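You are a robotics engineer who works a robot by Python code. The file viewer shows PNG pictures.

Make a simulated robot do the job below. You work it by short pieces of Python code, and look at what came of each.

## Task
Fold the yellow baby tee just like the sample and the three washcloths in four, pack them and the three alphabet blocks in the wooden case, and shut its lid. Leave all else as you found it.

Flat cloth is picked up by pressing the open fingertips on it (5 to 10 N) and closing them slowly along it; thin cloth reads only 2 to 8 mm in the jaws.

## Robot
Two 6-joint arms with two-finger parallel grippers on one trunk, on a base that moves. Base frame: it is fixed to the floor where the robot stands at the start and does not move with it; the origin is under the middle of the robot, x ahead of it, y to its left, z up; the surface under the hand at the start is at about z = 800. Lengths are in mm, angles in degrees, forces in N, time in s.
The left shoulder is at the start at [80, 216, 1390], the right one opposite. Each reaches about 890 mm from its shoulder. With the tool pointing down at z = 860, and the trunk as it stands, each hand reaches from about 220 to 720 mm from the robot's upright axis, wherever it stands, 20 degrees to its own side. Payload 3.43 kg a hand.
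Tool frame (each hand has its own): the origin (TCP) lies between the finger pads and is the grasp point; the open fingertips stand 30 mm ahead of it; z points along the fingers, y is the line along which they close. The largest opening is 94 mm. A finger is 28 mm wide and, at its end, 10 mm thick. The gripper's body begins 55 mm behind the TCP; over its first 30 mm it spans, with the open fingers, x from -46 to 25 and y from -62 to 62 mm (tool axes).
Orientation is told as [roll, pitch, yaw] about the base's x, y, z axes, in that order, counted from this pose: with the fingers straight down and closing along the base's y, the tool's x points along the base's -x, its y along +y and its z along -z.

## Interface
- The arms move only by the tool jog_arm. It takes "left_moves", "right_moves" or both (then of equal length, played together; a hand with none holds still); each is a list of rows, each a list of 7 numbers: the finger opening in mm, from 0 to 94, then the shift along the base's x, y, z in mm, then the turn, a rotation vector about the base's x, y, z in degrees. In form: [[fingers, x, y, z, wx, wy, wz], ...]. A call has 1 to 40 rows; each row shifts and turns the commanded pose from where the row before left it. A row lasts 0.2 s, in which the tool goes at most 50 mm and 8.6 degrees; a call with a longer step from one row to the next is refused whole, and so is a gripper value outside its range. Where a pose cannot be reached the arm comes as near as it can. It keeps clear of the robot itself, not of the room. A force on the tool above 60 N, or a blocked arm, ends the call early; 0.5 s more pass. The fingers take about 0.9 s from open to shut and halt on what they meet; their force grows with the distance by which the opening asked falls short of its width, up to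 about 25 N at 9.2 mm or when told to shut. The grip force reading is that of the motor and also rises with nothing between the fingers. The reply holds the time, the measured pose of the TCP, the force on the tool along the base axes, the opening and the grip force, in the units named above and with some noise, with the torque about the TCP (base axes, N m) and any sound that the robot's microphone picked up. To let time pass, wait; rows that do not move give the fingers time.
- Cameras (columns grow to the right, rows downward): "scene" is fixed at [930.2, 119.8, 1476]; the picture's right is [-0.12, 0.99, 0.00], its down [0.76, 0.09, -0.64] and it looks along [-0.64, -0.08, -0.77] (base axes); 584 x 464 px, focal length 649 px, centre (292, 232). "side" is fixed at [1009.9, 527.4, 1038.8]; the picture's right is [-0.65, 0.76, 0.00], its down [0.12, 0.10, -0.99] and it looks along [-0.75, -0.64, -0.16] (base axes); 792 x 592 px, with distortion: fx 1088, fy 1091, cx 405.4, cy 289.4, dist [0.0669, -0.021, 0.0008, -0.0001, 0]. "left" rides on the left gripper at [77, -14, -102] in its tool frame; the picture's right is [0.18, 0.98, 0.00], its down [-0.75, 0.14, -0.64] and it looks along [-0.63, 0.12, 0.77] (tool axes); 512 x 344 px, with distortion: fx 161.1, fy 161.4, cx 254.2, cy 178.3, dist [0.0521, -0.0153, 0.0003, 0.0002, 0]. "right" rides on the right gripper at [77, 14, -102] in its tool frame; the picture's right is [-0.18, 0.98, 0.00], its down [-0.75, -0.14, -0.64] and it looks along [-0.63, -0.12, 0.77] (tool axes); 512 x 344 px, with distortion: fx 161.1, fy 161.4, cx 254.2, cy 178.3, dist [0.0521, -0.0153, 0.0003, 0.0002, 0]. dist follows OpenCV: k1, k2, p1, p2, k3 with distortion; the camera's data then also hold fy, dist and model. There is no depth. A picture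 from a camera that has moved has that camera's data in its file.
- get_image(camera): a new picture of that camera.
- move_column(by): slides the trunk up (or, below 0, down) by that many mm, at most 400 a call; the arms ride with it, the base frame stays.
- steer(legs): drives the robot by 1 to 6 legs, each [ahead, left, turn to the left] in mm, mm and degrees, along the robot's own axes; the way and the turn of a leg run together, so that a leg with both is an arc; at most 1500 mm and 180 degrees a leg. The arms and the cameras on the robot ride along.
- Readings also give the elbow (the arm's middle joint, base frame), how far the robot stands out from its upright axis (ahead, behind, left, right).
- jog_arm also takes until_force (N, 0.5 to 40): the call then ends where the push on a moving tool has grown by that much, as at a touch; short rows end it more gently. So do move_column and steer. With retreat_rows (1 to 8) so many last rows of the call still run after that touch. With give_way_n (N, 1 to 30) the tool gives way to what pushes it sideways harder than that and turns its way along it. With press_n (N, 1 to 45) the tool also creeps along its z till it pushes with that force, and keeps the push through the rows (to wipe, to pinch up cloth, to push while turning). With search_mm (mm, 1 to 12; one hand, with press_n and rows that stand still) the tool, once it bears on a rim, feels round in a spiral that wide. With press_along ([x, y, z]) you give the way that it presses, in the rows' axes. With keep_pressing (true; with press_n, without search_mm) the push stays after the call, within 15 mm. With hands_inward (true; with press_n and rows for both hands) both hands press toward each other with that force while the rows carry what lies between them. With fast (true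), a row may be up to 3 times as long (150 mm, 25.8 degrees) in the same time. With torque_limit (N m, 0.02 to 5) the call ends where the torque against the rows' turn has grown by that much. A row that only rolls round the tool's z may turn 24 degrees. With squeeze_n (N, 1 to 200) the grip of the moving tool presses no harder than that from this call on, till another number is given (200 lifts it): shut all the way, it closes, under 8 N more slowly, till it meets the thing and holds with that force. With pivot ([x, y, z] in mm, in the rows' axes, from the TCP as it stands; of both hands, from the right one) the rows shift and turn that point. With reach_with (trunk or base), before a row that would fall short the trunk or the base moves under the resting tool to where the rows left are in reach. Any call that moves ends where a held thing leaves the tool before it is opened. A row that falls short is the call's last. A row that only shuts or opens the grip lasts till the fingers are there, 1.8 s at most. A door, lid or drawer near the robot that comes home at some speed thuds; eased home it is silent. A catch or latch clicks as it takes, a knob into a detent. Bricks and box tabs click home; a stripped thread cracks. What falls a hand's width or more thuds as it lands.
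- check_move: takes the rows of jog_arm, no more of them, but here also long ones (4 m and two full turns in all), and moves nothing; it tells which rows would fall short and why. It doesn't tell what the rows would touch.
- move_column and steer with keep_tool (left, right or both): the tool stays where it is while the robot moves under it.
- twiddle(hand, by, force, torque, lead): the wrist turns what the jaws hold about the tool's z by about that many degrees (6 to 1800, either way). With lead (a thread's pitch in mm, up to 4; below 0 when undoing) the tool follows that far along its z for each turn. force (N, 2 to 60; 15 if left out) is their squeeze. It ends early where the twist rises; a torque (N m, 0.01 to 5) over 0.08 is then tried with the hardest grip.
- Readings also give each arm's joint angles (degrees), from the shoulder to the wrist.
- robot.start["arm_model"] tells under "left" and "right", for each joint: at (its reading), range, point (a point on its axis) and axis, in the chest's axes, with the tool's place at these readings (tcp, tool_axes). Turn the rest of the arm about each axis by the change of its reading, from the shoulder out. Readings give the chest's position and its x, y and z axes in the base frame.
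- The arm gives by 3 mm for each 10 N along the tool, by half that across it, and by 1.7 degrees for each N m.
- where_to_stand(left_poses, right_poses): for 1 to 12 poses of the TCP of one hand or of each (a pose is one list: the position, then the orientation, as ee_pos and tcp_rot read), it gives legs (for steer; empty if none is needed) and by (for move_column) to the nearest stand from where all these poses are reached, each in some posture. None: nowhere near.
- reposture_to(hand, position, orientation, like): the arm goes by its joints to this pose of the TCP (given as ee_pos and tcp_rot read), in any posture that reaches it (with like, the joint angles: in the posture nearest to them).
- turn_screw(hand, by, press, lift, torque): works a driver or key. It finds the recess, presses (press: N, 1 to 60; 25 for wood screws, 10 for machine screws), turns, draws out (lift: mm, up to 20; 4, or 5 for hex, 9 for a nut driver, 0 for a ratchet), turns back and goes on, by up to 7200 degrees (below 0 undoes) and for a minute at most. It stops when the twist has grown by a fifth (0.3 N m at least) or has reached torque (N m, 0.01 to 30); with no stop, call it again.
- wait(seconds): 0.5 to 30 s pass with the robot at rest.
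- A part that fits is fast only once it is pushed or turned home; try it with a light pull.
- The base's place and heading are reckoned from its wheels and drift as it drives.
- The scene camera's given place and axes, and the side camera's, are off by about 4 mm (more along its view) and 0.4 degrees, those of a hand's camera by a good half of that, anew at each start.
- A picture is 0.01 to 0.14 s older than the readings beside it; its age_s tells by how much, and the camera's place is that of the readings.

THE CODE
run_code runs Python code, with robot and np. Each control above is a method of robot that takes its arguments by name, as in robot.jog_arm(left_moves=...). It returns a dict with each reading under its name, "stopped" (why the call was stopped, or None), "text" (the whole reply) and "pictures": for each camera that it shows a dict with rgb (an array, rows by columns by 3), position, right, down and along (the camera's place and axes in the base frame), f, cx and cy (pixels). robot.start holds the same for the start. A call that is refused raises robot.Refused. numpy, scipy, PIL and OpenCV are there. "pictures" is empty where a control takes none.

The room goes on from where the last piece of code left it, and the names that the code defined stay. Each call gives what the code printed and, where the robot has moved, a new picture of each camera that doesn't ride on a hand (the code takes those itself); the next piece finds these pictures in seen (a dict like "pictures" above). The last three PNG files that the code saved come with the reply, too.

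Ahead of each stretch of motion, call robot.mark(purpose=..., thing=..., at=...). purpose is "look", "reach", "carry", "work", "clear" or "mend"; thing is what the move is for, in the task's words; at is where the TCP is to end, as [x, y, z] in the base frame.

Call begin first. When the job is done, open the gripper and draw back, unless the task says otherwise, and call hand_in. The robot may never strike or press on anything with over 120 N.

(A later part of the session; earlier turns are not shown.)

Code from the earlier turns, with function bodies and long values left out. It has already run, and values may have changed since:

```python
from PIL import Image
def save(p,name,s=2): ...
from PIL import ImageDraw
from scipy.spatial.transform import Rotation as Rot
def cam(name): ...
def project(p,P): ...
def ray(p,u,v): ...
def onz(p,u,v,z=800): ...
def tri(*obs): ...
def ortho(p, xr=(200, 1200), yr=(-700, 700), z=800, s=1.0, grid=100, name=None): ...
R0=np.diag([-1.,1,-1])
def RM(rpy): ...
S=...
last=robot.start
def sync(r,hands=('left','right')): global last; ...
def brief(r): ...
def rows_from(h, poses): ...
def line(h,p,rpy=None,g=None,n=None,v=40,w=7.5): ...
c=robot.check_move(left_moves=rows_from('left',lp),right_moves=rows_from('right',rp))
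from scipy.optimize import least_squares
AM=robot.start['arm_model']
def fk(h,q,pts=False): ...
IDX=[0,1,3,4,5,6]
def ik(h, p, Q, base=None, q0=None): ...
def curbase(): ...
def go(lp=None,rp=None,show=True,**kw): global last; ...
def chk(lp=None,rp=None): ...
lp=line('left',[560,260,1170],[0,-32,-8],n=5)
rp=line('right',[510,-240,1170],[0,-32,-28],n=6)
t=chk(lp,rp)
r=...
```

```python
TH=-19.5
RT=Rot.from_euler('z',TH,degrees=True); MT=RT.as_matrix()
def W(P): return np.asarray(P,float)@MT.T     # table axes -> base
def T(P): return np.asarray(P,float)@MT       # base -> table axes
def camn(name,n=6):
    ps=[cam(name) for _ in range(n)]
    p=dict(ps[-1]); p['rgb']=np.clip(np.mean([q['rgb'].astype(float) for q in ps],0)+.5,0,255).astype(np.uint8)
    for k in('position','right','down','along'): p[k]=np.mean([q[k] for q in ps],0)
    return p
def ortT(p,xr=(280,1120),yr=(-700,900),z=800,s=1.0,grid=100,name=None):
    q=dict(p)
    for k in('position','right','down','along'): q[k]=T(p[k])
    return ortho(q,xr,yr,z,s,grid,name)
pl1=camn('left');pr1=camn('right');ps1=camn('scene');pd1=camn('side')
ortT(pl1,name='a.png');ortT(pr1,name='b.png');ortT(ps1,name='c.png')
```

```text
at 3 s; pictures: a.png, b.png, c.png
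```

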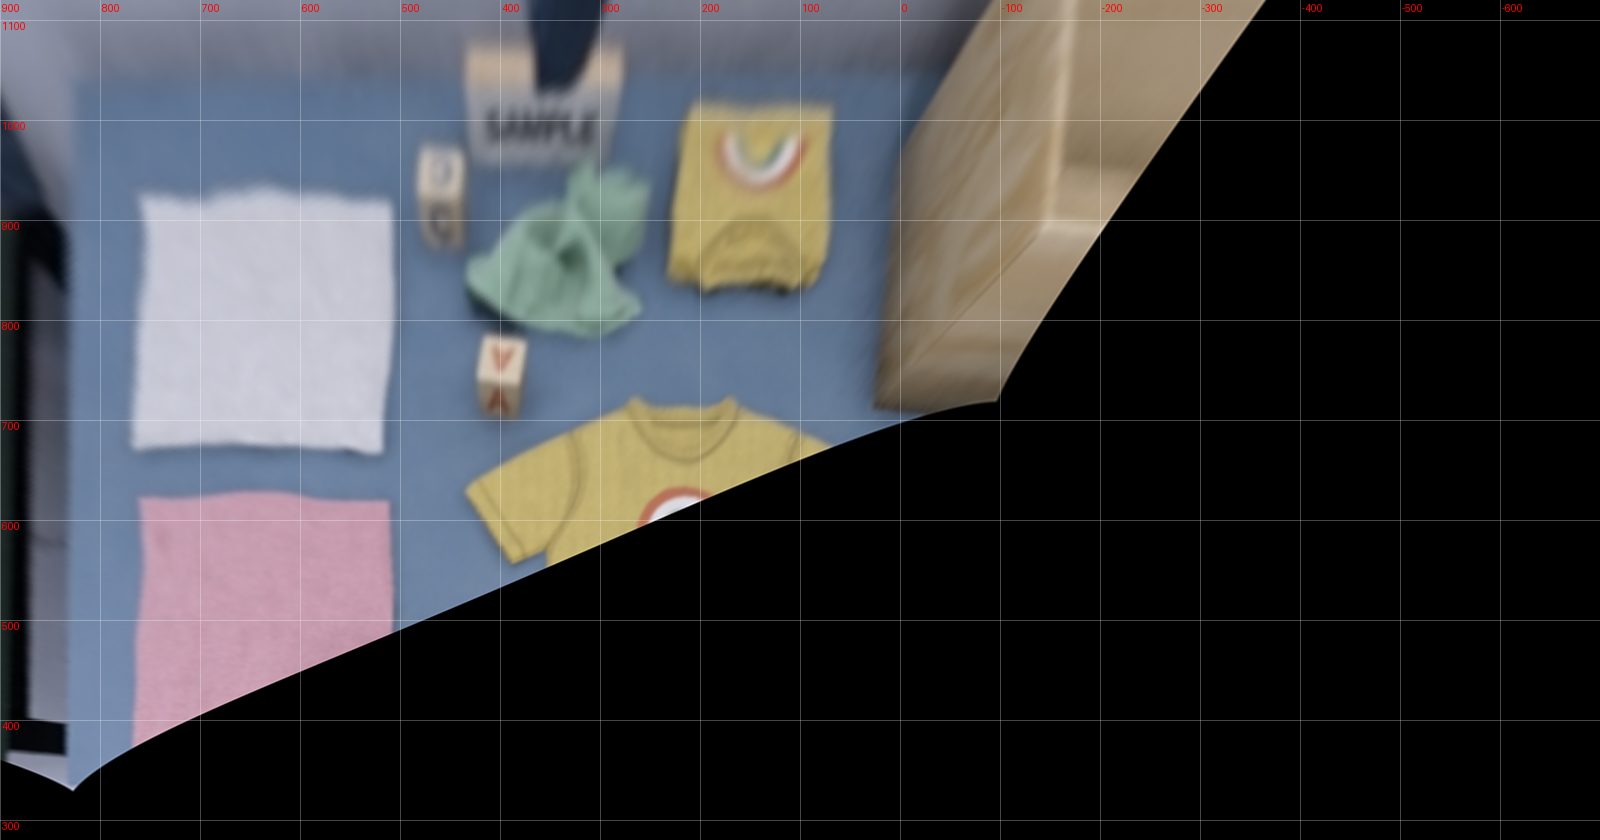

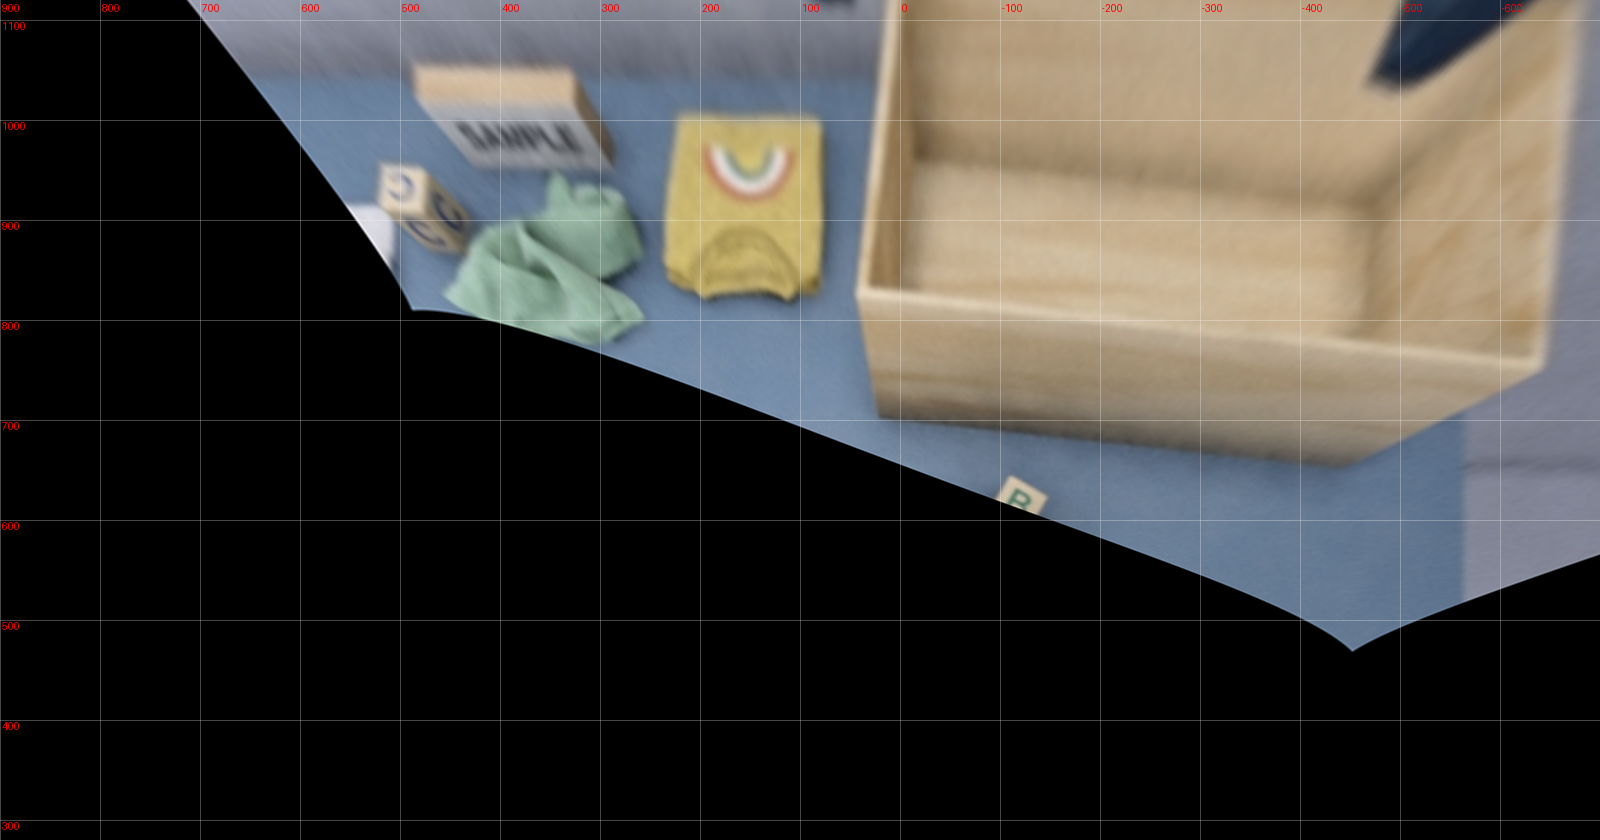

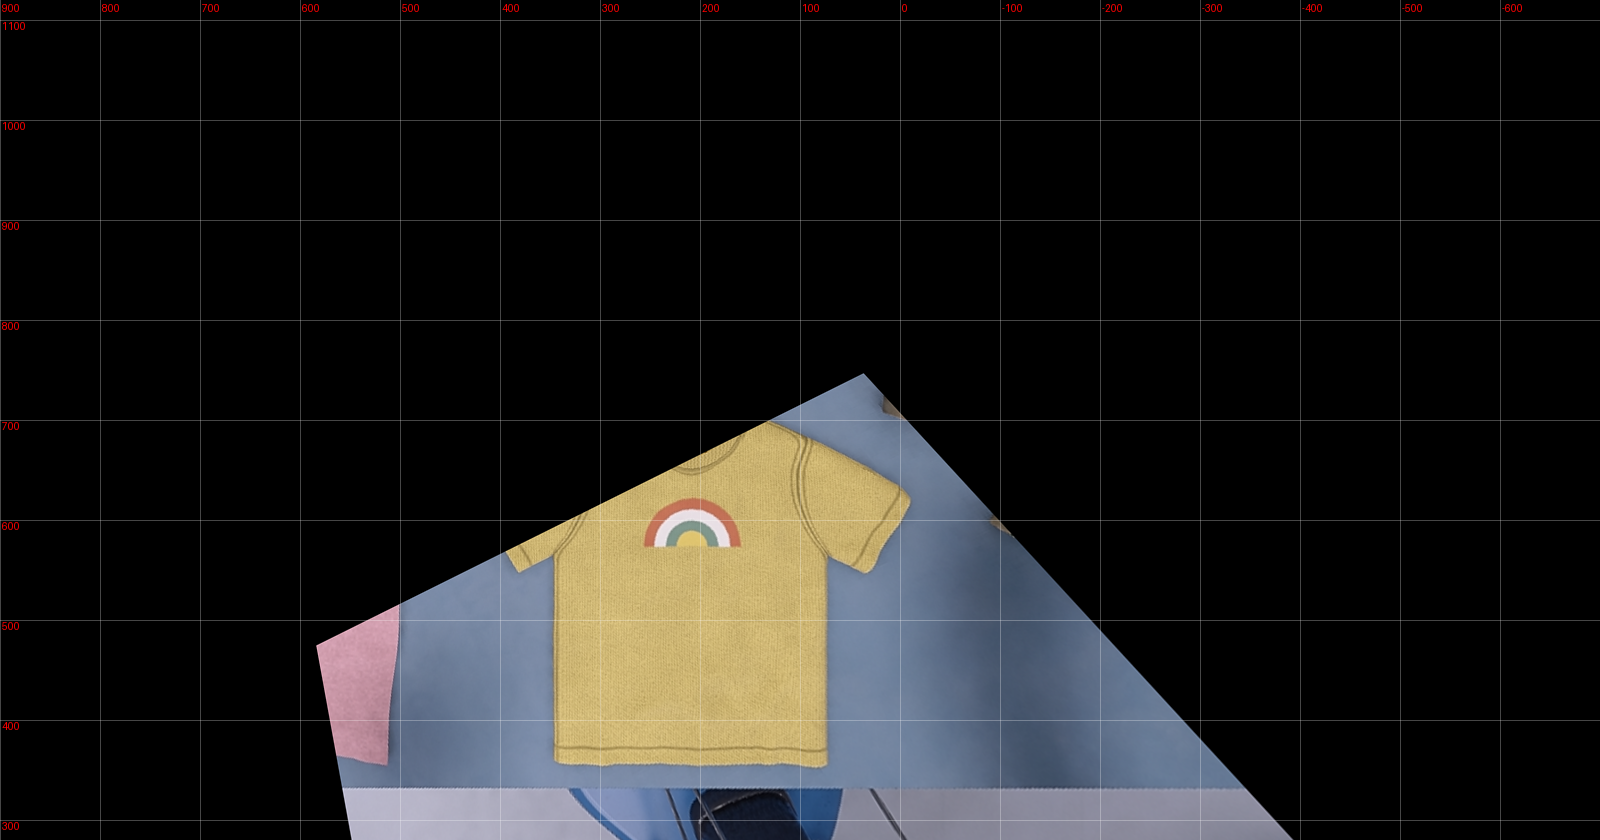

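```python
def crop(p,box,s,name=None,grid=10):
    im=Image.fromarray(p['rgb']).crop(box); im=im.resize((im.width*s,im.height*s),Image.BICUBIC)
    d=ImageDraw.Draw(im,'RGBA')
    if grid:
        for x in range((box[0]//grid+1)*grid,box[2],grid):
            u=(x-box[0]+.5)*s; d.line([(u,0),(u,im.height)],fill=(255,255,255,40)); d.text((u+1,1),str(x),fill=(255,0,0,255))
        for y in range((box[1]//grid+1)*grid,box[3],grid):
            v=(y-box[1]+.5)*s; d.line([(0,v),(im.width,v)],fill=(255,255,255,40)); d.text((1,v+1),str(y),fill=(255,0,0,255))
    if name: im.save(name)
    return im
crop(pl1,(95,55,250,150),9,'a.png'); crop(pr1,(300,0,512,125),7,'b.png')
def t3(*o):
    X,e=tri(*[(p,(u+.5)/3-.5,(v+.5)/3-.5) for p,u,v in o]); return np.round(T(X)),e
print('FL top',t3((pl1,78,168),(pr1,913,214)))
print('FL bot',t3((pl1,167,38),(pr1,878,73)))
print('BL top',t3((pl1,250,373),(pr1,892,424)))
def o3(p,u,v,z): return np.round(T(onz(p,(u+.5)/3-.5,(v+.5)/3-.5,z)))
for z in(910,920,930): print(z,'FR top',o3(pr1,299,363,z),'FL',o3(pr1,913,214,z),'BL',o3(pr1,892,424,z))
print('FR bot',o3(pr1,328,238,800),'BL bot',o3(pl1,292,278,800))
```

```text
FL top (array([715.,  25., 927.]), [3.7, 3.7])
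FL bot (array([712.,  23., 796.]), [4.5, 4.5])
BL top (array([981.,  -5., 925.]), [1.6, 1.6])
910 FR top [ 669. -475.  910.] FL [725.  26. 910.] BL [1005.   -4.  910.]
920 FR top [ 662. -460.  920.] FL [716.  24. 920.] BL [987.  -5. 920.]
930 FR top [ 654. -445.  930.] FL [707.  23. 930.] BL [968.  -6. 930.]
FR bot [ 655. -447.  800.] BL bot [972.  -3. 800.]
at 3 s; pictures: a.png, b.png
```

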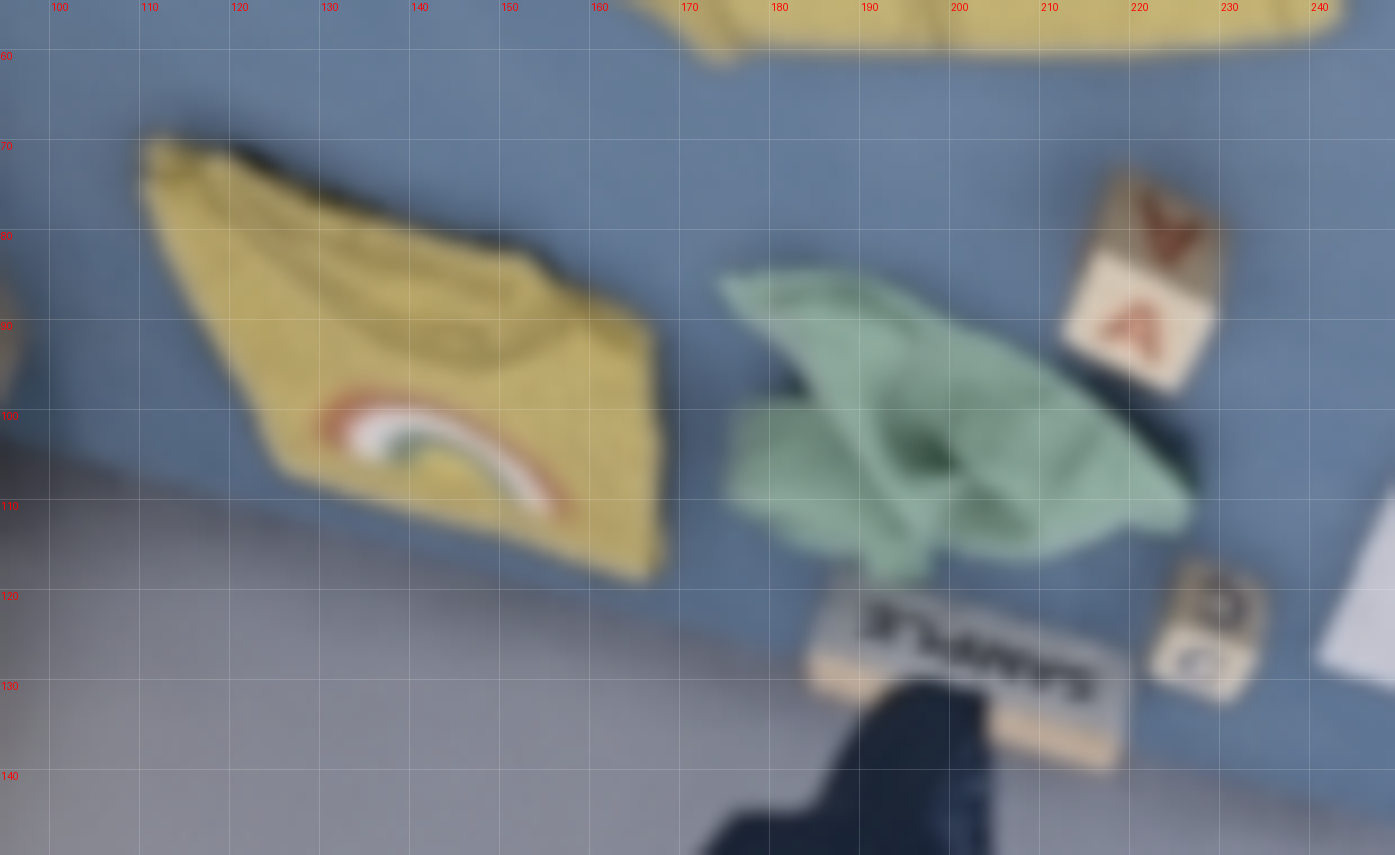

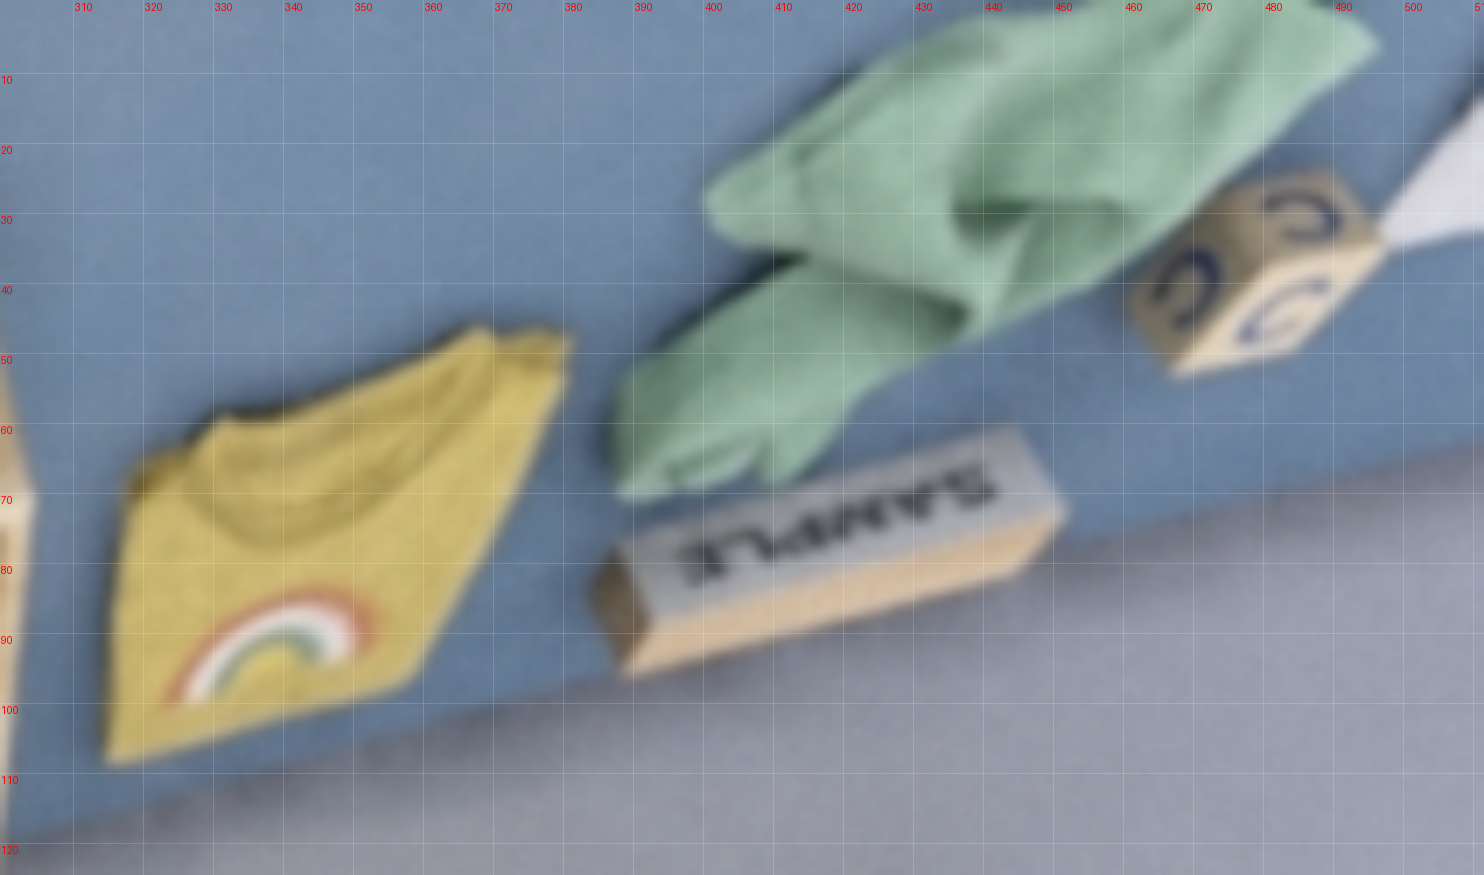

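```python
def tt(*o):
    X,e=tri(*o); return np.round(T(X)),e
print('sample far right',tt((pl1,125.3,106.8),(pr1,314.5,108.7)))
print('sample far left',tt((pl1,167.3,119),(pr1,358.5,97)))
print('sample near left',tt((pl1,166.5,89.5),(pr1,381.5,47.5)))
print('sample near right',tt((pl1,110.3,70),(pr1,317.8,66.5)))
print('rainbow mid',tt((pl1,143.5,106),(pr1,338,95)))
print('collar bottom',tt((pl1,143,95),(pr1,343,77)))
print('collar L',tt((pl1,152.5,83),(pr1,368,46.2)),'R',tt((pl1,118.5,71.3),(pr1,331,59)))
# rods: intersect planes from two cameras
def plane(p,a,b):
    o,d1=ray(p,*a);_,d2=ray(p,*b); n=np.cross(d1,d2); return o,n/np.linalg.norm(n)
sc={'A':((195,0),(203,200)),'B':((240,0),(253,175)),'C':((286,0),(314,243)),'D':((354,0),(334,250)),'E':((366,0),(360,200)),'F':((377,0),(361,200))}
sd={'a':((548,0),(490,438)),'b':((574,0),(501,443)),'c':((634,0),(626,500)),'d':((763,0),(687,530))}
for k,vv in sc.items():
    for j,ww in sd.items():
        o1,n1=plane(ps1,*vv);o2,n2=plane(pd1,*ww); out=[]
        for z in(300,800,1000):
            X=np.linalg.solve(np.array([n1,n2,[0,0,1]]),[n1@o1,n2@o2,z]); out.append(np.round(X[:2]).tolist())
        print(k,j,out)
print('base rim',[np.round(onz(ps1,u,v,z)) for z in (200,300) for u,v in((220,208),(403,277),(370,215),(340,188))])
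```

```text
sample far right (array([989.,  77., 811.]), [2.8, 2.8])
sample far left (array([993., 218., 810.]), [0.8, 0.8])
sample near left (array([840., 233., 800.]), [0.3, 0.3])
sample near right (array([836.,  82., 797.]), [4.0, 4.0])
rainbow mid (array([947., 146., 814.]), [0.5, 0.5])
collar bottom (array([894., 154., 804.]), [3.4, 3.4])
collar L (array([822., 197., 805.]), [2.8, 2.8]) R (array([818., 112., 807.]), [3.5, 3.5])
A a [[108.0, -173.0], [40.0, -150.0], [13.0, -141.0]]
A b [[104.0, -174.0], [-10.0, -162.0], [-56.0, -158.0]]
A c [[-624.0, -351.0], [-460.0, -272.0], [-395.0, -240.0]]
A d [[-1211.0, -494.0], [-1259.0, -466.0], [-1279.0, -455.0]]
B a [[384.0, 10.0], [224.0, -28.0], [160.0, -43.0]]
B b [[399.0, 14.0], [190.0, -35.0], [106.0, -55.0]]
B c [[-189.0, -113.0], [-169.0, -112.0], [-161.0, -112.0]]
B d [[-455.0, -171.0], [-701.0, -227.0], [-799.0, -250.0]]
C a [[644.0, 183.0], [394.0, 85.0], [294.0, 46.0]]
C b [[674.0, 189.0], [372.0, 81.0], [251.0, 38.0]]
C c [[196.0, 97.0], [84.0, 26.0], [39.0, -3.0]]
C d [[152.0, 89.0], [-265.0, -41.0], [-432.0, -93.0]]
D a [[538.0, 113.0], [433.0, 111.0], [391.0, 110.0]]
D b [[555.0, 113.0], [419.0, 111.0], [364.0, 110.0]]
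D c [[214.0, 107.0], [233.0, 108.0], [241.0, 108.0]]
D d [[193.0, 107.0], [75.0, 105.0], [28.0, 104.0]]
E a [[640.0, 180.0], [485.0, 146.0], [423.0, 132.0]]
E b [[662.0, 181.0], [473.0, 145.0], [398.0, 131.0]]
E c [[330.0, 171.0], [292.0, 140.0], [277.0, 127.0]]
E d [[344.0, 171.0], [146.0, 135.0], [67.0, 120.0]]
F a [[599.0, 153.0], [477.0, 140.0], [428.0, 135.0]]
F b [[618.0, 153.0], [465.0, 140.0], [404.0, 135.0]]
F c [[300.0, 154.0], [295.0, 141.0], [292.0, 136.0]]
F d [[305.0, 154.0], [162.0, 142.0], [105.0, 137.0]]
base rim [array([-196., -210.,  200.]), array([-27., 275., 200.]), array([-219.,  186.,  200.]), array([-308.,  101.,  200.]), array([-107., -184.,  300.]), array([ 48., 263., 300.]), array([-129.,  181.,  300.]), array([-211.,  102.,  300.])]
at 3 s; pictures: none, as the robot has not moved
```

```python
def QT(yaw=0,pitch=0,roll=0):
    # orientation in table axes: yaw about z first, then lean: pitch about table v, roll about table u
    return RT*Rot.from_euler('x',roll,degrees=True)*Rot.from_euler('y',pitch,degrees=True)*Rot.from_euler('z',yaw,degrees=True)
def standW(u,v,hd,cz):
    p=W([u,v,0]); return (p[0],p[1],hd+TH,cz)
def emul(stand,poses):
    b=curbase(); A=Rot.from_euler('z',b[2]-stand[2],degrees=True)
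    return [(A.apply(np.asarray(p)-[stand[0],stand[1],stand[3]])+[b[0],b[1],b[3]],A*Q,g) for p,Q,g in poses]
def segd(a,b,c,d):
    t=np.linspace(0,1,15)[:,None]; A=a+(b-a)*t; B=c+(d-c)*t
    return np.linalg.norm(A[:,None]-B[None],axis=-1).min()
def caps(h,q):
    p,Tm,P=fk(h,q,True)
    return [(P[1],P[3],55),(P[3],P[5],48),(P[5],p-Tm[:,2]*110,48),(p-Tm[:,2]*80-Tm[:,1]*40-Tm[:,0]*10,p-Tm[:,2]*80+Tm[:,1]*40-Tm[:,0]*10,38),(p+Tm@[77,0,-108],p+Tm@[77,0,-115],28),(p-Tm[:,2]*50,p+Tm[:,2]*20,20)]
def gap(ql,qr):
    return min(segd(a,b,c,d)-r1-r2 for a,b,r1 in caps('left',ql) for c,d,r2 in caps('right',qr))
def evalp(stand,lp,rp,verbose=False):
    ql=[10,20,0,95,0,-100,0];qr=[10,20,0,95,0,-100,0];E=0;G=1e9
    for a,b in zip(lp,rp):
        ql,e1=ik('left',a[0],a[1],stand,ql); qr,e2=ik('right',b[0],b[1],stand,qr); g=gap(ql,qr)
        if verbose: print('  ',np.round(ql),round(e1),np.round(qr),round(e2),round(g))
        E=max(E,e1,e2);G=min(G,g)
    return round(E,1),round(G)
def PT(u,v,z,yaw=0,pitch=0,roll=0,g=40): return (W([u,v,z]),QT(yaw,pitch,roll),g)
st=standW(110,210,0,1490)
# half fold test, hands 120 apart
for sep,ro in((120,0),(120,8),(100,10),(80,0)):
    lp=[PT(500,360,900,-90),PT(400,210+sep/2,830,-90,0,-ro)]; rp=[PT(500,60,900,90),PT(400,210-sep/2,830,90,0,ro)]
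    print(sep,ro,evalp(st,lp,rp)); chk(emul(st,lp),emul(st,rp))
```

```text
120 0 (0.0, 24)
every row is in reach
120 8 (0.0, 46)
every row is in reach
100 10 (0.0, 32)
every row is in reach
80 0 (0.0, -16)
every row is in reach
at 3 s; pictures: scene, side
```

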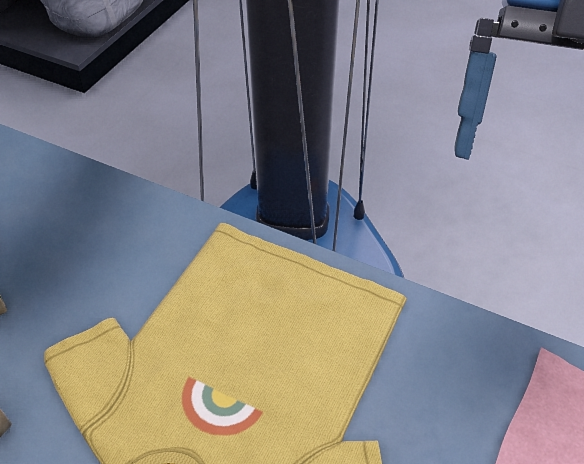

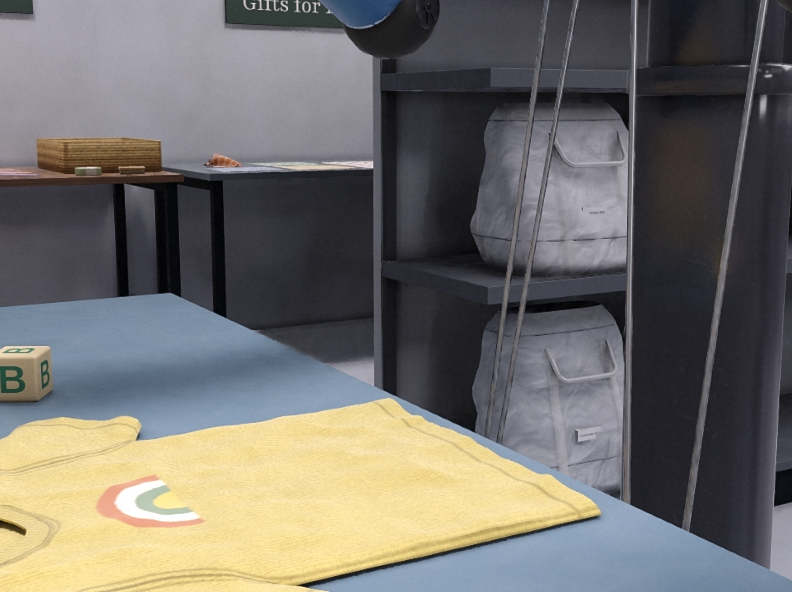

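```python
def flap(side,near,n=355,c=210,tilt=0,endlean=35,yawn=None):
    # side +1 left flap; returns lp,rp
    N=[];F=[]
    for t in np.linspace(0,1,6):
        a=np.pi*t
        lean=endlean*t*side   # roll about u: + leans wrist toward -v
        N.append(PT(n+110,c+side*(74+115*np.cos(a)),832+105*np.sin(a),yaw=(0 if yawn is None else yawn),pitch=-tilt,roll=lean))
        F.append(PT(n+335,c+side*(74+50*np.cos(a)),832+45*np.sin(a),yaw=-90*side,roll=lean))
    return (N,F) if near=='left' else (F,N)
import itertools,time
t0=time.time()
for side in(1,-1):
  for near in('left','right'):
    for (u,v,hd) in((110,210,0),(110,300,0),(110,120,0),(130,400,-25),(130,20,25)):
      for tilt in(0,25):
        st=standW(u,v,hd,1430)
        e=evalp(st,*flap(side,near,tilt=tilt))
        if e[0]<3 and e[1]>-10: print(side,near,(u,v,hd),tilt,e)
print(time.time()-t0)
```

```text
4.374868392944336
at 3 s; pictures: none, as the robot has not moved
```

```python
for side in(1,):
  for near in('left','right'):
    for (u,v,hd) in((110,210,0),(130,400,-25),(130,20,25)):
      for tilt in(0,25):
        print(side,near,(u,v,hd),tilt)
        e=evalp(standW(u,v,hd,1430),*flap(side,near,tilt=tilt),verbose=True)
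```

```text
1 left (110, 210, 0) 0
   [ -6. -12.   0. 103.   0. -91.   6.] 0 [-34.  51.   0.  13.   0. -60. 124.] 32 85
   [ -15.  -11.    0.  113.   -7. -104.   13.] 0 [-31.  52.   0.  12.   7. -60. 118.] 7 76
   [ -29.   -5.    0.  114.  -13. -115.   25.] 0 [-27.  39.   0.  39.  13. -73. 114.] 0 25
   [ -42.    2.    0.  102.  -18. -115.   36.] 19 [-22.  33.   0.  49.  20. -75. 108.] 0 -22
   [ -50.   12.    0.   83.  -19. -115.   45.] 5 [-17.  31.   0.  47.  28. -72. 100.] 0 -52
   [ -54.   21.    0.   57.  -21. -106.   53.] 0 [-14.  34.   0.  35.  38. -65.  88.] 0 12
1 left (110, 210, 0) 25
   [ -8. -25.   0. 109.  -4. -59.   9.] 0 [-34.  51.   0.  13.   0. -60. 124.] 32 118
   [-21. -25.   0. 120. -15. -74.  21.] 0 [-31.  52.   0.  12.   7. -60. 118.] 7 132
   [-39. -18.   0. 121. -26. -91.  32.] 0 [-27.  39.   0.  39.  13. -73. 114.] 0 74
   [ -52.   -7.    0.  111.  -33. -101.   40.] 0 [-22.  33.   0.  49.  20. -75. 108.] 0 10
   [ -60.    3.    0.   92.  -36. -102.   48.] 0 [-17.  31.   0.  47.  28. -72. 100.] 0 -7
   [-63.  11.   0.  68. -38. -97.  56.] 0 [-14.  34.   0.  35.  38. -65.  88.] 0 66
1 left (130, 400, -25) 0
   [-18. -19.   0. 108.   0. -90.  43.] 0 [-41.  50.   0.  12.   0. -60. 106.] 30 66
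   [ -26.  -13.    0.  115.   -5. -107.   50.] 0 [-38.  52.   0.  12.   8. -62.  99.] 12 31
   [ -34.   -4.    0.  110.   -8. -115.   56.] 20 [-33.  53.   0.  12.  15. -64.  91.] 0 2
   [ -41.   10.    0.   91.  -10. -115.   62.] 36 [-27.  52.   0.  12.  23. -65.  82.] 0 -4
   [ -45.   24.    0.   65.  -10. -115.   68.] 3 [-23.  50.   0.  12.  31. -66.  74.] 13 7
   [-46.  46.   0.  12. -11. -91.  74.] 4 [-20.  47.   0.  12.  38. -65.  68.] 33 -14
1 left (130, 400, -25) 25
   [-37. -26.   0. 110. -23. -73.  67.] 0 [-41.  50.   0.  12.   0. -60. 106.] 30 114
   [-43. -21.   0. 118. -26. -93.  64.] 0 [-38.  52.   0.  12.   8. -62.  99.] 12 88
   [ -49.   -9.    0.  113.  -29. -108.   62.] 0 [-33.  53.   0.  12.  15. -64.  91.] 0 45
   [ -52.    5.    0.   97.  -32. -114.   63.] 0 [-27.  52.   0.  12.  23. -65.  82.] 0 34
   [ -54.   18.    0.   71.  -32. -110.   68.] 0 [-23.  50.   0.  12.  31. -66.  74.] 13 62
   [-55.  34.   0.  31. -30. -95.  78.] 0 [-20.  47.   0.  12.  38. -65.  68.] 33 55
1 left (130, 20, 25) 0
   [ -2.   5.   0.  86.   0. -90. -23.] 0 [-25.  51.   0.  12.  -0. -59. 140.] 43 89
   [  -9.    2.    0.  100.   -7. -100.  -17.] 0 [-23.  52.   0.  12.   5. -58. 136.] 12 97
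   [ -22.    1.    0.  107.  -15. -107.   -8.] 0 [-20.  38.   0.  42.  11. -70. 132.] 0 77
   [ -37.    1.    0.  105.  -22. -110.    5.] 0 [-15.  29.   0.  56.  17. -72. 127.] 0 36
   [ -49.    5.    0.   92.  -27. -107.   18.] 0 [-11.  24.   0.  60.  24. -68. 120.] 0 -4
   [ -54.    9.    0.   73.  -31. -100.   29.] 0 [ -8.  23.   0.  54.  34. -60. 110.] 0 7
1 left (130, 20, 25) 25
   [  4.  -7.   0.  95.  13. -66. -32.] 0 [-25.  51.   0.  12.  -0. -59. 140.] 43 122
   [ -4. -11.   0. 109.   3. -73. -23.] 0 [-23.  52.   0.  12.   5. -58. 136.] 12 130
   [-20. -13.   0. 118. -10. -78.  -9.] 0 [-20.  38.   0.  42.  11. -70. 132.] 0 130
   [-39. -12.   0. 116. -25. -83.   8.] 0 [-15.  29.   0.  56.  17. -72. 127.] 0 96
   [-54.  -8.   0. 103. -35. -84.  22.] 0 [-11.  24.   0.  60.  24. -68. 120.] 0 59
   [-60.  -3.   0.  85. -43. -81.  34.] 0 [ -8.  23.   0.  54.  34. -60. 110.] 0 73
1 right (110, 210, 0) 0
   [-10.  28.   0.  53.   0. -80. -80.] 0 [-56.  24.   0.  59.   0. -83.  56.] 0 -33
   [-14.  28.   0.  57.  -7. -87. -75.] 0 [-52.  15.   0.  82.   4. -92.  53.] 0 -82
   [-19.  31.   0.  54. -13. -90. -70.] 0 [-45.   6.   0. 101.  10. -97.  47.] 0 -44
   [-25.  36.   0.  43. -19. -89. -63.] 0 [-33.  -4.   0. 110.  17. -95.  37.] 0 11
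   [-29.  50.   0.  12. -25. -77. -52.] 7 [-20. -10.   0. 108.  26. -88.  21.] 0 73
   [-32.  48.   0.  12. -29. -77. -48.] 37 [-12. -11.   0.  95.  35. -79.   6.] 0 80
1 right (110, 210, 0) 25
   [-10.  28.   0.  53.   0. -80. -80.] 0 [-65.  16.   0.  67. -24. -73.  70.] 0 3
   [-14.  28.   0.  57.  -7. -87. -75.] 0 [-62.   8.   0.  89. -19. -79.  65.] 0 -48
   [-19.  31.   0.  54. -13. -90. -70.] 0 [-56.  -2.   0. 107. -13. -80.  59.] 0 -18
   [-25.  36.   0.  43. -19. -89. -63.] 0 [-45. -14.   0. 117.  -4. -71.  50.] 0 44
   [-29.  50.   0.  12. -25. -77. -52.] 7 [-30. -22.   0. 115.  11. -57.  34.] 0 116
   [-32.  48.   0.  12. -29. -77. -48.] 37 [-20. -22.   0. 101.  29. -45.  13.] 0 113
1 right (130, 400, -25) 0
   [ -5.  17.   0.  69.   0. -86. -60.] 0 [-58.  11.   0.  78.   0. -89.  33.] 0 -27
   [ -8.  20.   0.  70.  -6. -93. -57.] 0 [-52.   7.   0.  94.   6. -97.  28.] 0 -16
   [-13.  25.   0.  63. -11. -97. -52.] 0 [ -41.    3.    0.  105.   14. -103.   19.] 0 20
   [-18.  34.   0.  48. -15. -96. -47.] 0 [ -26.    0.    0.  106.   22. -105.    7.] 0 52
   [-21.  50.   0.  12. -19. -83. -38.] 8 [ -13.    1.    0.   97.   28. -103.   -7.] 0 103
   [-23.  48.   0.  12. -22. -84. -36.] 42 [ -6.   4.   0.  80.  33. -95. -19.] 0 85
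1 right (130, 400, -25) 25
   [ -5.  17.   0.  69.   0. -86. -60.] 0 [-65.  -0.   0.  88. -17. -69.  44.] 0 23
   [ -8.  20.   0.  70.  -6. -93. -57.] 0 [-59.  -5.   0. 104.  -9. -74.  37.] 0 28
   [-13.  25.   0.  63. -11. -97. -52.] 0 [-46. -11.   0. 115.   3. -76.  24.] 0 39
   [-18.  34.   0.  48. -15. -96. -47.] 0 [-27. -14.   0. 117.  18. -77.   7.] 0 76
   [-21.  50.   0.  12. -19. -83. -38.] 8 [-11. -13.   0. 107.  32. -76. -10.] 0 121
   [-23.  48.   0.  12. -22. -84. -36.] 42 [ -3.  -9.   0.  91.  42. -72. -24.] 0 118
1 right (130, 20, 25) 0
   [-17.  50.   0.  12.   0. -61. -98.] 18 [-47.  49.   0.  12.   0. -61.  72.] 5 -19
   [-20.  52.   0.  12.  -8. -63. -92.] 3 [-46.  28.   0.  63.   2. -84.  71.] 0 1
   [-25.  47.   0.  25. -15. -72. -86.] 0 [-42.  15.   0.  89.   5. -91.  68.] 0 -49
   [-30.  52.   0.  12. -23. -68. -76.] 2 [-37.   1.   0. 105.  10. -88.  63.] 0 -15
   [-35.  50.   0.  12. -29. -69. -68.] 18 [-29. -10.   0. 108.  17. -75.  53.] 0 30
   [-38.  48.   0.  13. -36. -68. -63.] 41 [-23. -14.   0.  98.  26. -59.  40.] 0 69
1 right (130, 20, 25) 25
   [-17.  50.   0.  12.   0. -61. -98.] 18 [-56.  47.   0.  12. -29. -59.  96.] 1 13
   [-20.  52.   0.  12.  -8. -63. -92.] 3 [-55.  25.   0.  65. -24. -79.  84.] 0 53
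   [-25.  47.   0.  25. -15. -72. -86.] 0 [-53.  11.   0.  91. -22. -84.  80.] 0 -2
   [-30.  52.   0.  12. -23. -68. -76.] 2 [-50.  -3.   0. 107. -19. -78.  80.] 0 40
   [-35.  50.   0.  12. -29. -69. -68.] 18 [-46. -15.   0. 110. -17. -61.  81.] 0 82
   [-38.  48.   0.  13. -36. -68. -63.] 41 [-42. -19.   0.  99. -17. -40.  84.] 0 104
at 3 s; pictures: none, as the robot has not moved
```

```python
def flap(side,near,n=352,c=210,tilt=0,endlean=35,farlean=35,yawn=0,hh=95):
    N=[];F=[]
    for t in np.linspace(0,1,7):
        a=np.pi*t
        N.append(PT(n+110,c+side*(74+115*np.cos(a)),832+hh*np.sin(a),yaw=yawn,pitch=-tilt*(min(1,.5+t*2) if tilt else 0),roll=endlean*t*side))
        F.append(PT(n+328,c+side*(74+50*np.cos(a)),832+45*np.sin(a),yaw=-90*side,roll=farlean*t*side))
    return (N,F) if near=='left' else (F,N)
res=[]
for (u,v,hd) in((135,210,0),(135,160,8),(135,100,15)):
  for cz in(1340,1390):
    for tilt in(20,40):
      for el in(15,35):
        for fl in(15,35):
          e=evalp(standW(u,v,hd,cz),*flap(1,'left',tilt=tilt,endlean=el,farlean=fl))
          if e[0]<5 and e[1]>5: print((u,v,hd),cz,tilt,el,fl,e)
```

```text
(135, 210, 0) 1390 40 15 15 (0.0, 6)
(135, 210, 0) 1390 40 15 35 (0.0, 17)
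(135, 160, 8) 1340 20 15 35 (0.0, 6)
(135, 160, 8) 1340 40 15 15 (0.0, 16)
(135, 160, 8) 1340 40 15 35 (0.0, 30)
(135, 160, 8) 1390 20 15 35 (0.0, 10)
(135, 160, 8) 1390 40 15 15 (0.0, 31)
(135, 160, 8) 1390 40 15 35 (0.0, 44)
(135, 160, 8) 1390 40 35 15 (0.0, 7)
(135, 160, 8) 1390 40 35 35 (0.0, 12)
(135, 100, 15) 1340 20 15 15 (0.0, 10)
(135, 100, 15) 1340 20 15 35 (0.0, 35)
(135, 100, 15) 1340 40 15 15 (0.0, 47)
(135, 100, 15) 1340 40 15 35 (0.0, 56)
(135, 100, 15) 1340 40 35 15 (0.0, 21)
(135, 100, 15) 1340 40 35 35 (0.0, 27)
(135, 100, 15) 1390 20 15 15 (2.8, 20)
(135, 100, 15) 1390 20 15 35 (2.8, 37)
(135, 100, 15) 1390 40 15 15 (2.8, 63)
(135, 100, 15) 1390 40 15 35 (2.8, 78)
(135, 100, 15) 1390 40 35 15 (2.8, 37)
(135, 100, 15) 1390 40 35 35 (2.8, 44)
at 3 s; pictures: none, as the robot has not moved
```

```python
def drive(u,v,hd,**kw):
    x,y,h=last['robot x, y, heading']; tgt=W([u,v,0]); th=np.radians(hd+TH-h)
    d=Rot.from_euler('z',-h,degrees=True).apply([tgt[0]-x,tgt[1]-y,0])[:2]
    V=np.eye(2) if abs(th)<1e-4 else np.array([[np.sin(th),-(1-np.cos(th))],[1-np.cos(th),np.sin(th)]])/th
    a=np.linalg.solve(V,d)
    r=robot.steer(legs=[[float(a[0]),float(a[1]),float(np.degrees(th))]],**kw); sync(r); brief(r)
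    x,y,h=r['robot x, y, heading']; print('stand',np.round(T([x,y,0])[:2]),round(h-TH,1)); return r
def col(z,**kw):
    r=robot.move_column(by=float(z-last['chest position'][2]),**kw); sync(r); brief(r); return r
robot.mark(purpose='reach',thing='yellow baby tee',at=list(W([665,320,830])))
r=drive(135,100,15); print(r['stands out'])
pl2=camn('left');pr2=camn('right');ps2=camn('scene')
ortT(pl2,xr=(500,1100),yr=(-100,850),s=1.5,name='a.png');ortT(pr2,xr=(500,1100),yr=(-500,500),s=1.5,name='b.png');save(pr2,'r.png',3)
```

```text
t 5.6 stopped None base [157.8, 46.5, -4.8] chest [156.1, 45.8, 1489.9]
  left [736.0, 258.0, 1172.0] [0.0, -32.3, -12.8] F [-0.3, 0.5, 1.4] w 93.9 gf 0.1 q [9.2, 14.1, 0.0, 120.6, 9.3, -103.5, -12.4]
  right [644.2, -235.8, 1171.6] [-0.1, -32.1, -32.9] F [-0.2, 1.6, 1.1] w 93.9 gf 0.0 q [-4.8, 8.8, 0.0, 128.3, -17.8, -108.6, 22.8]
stand [133.  97.] 14.7
[590.0, 390.0, 350.0, 350.0]
at 6 s; pictures: scene, side, a.png, b.png, r.png
```

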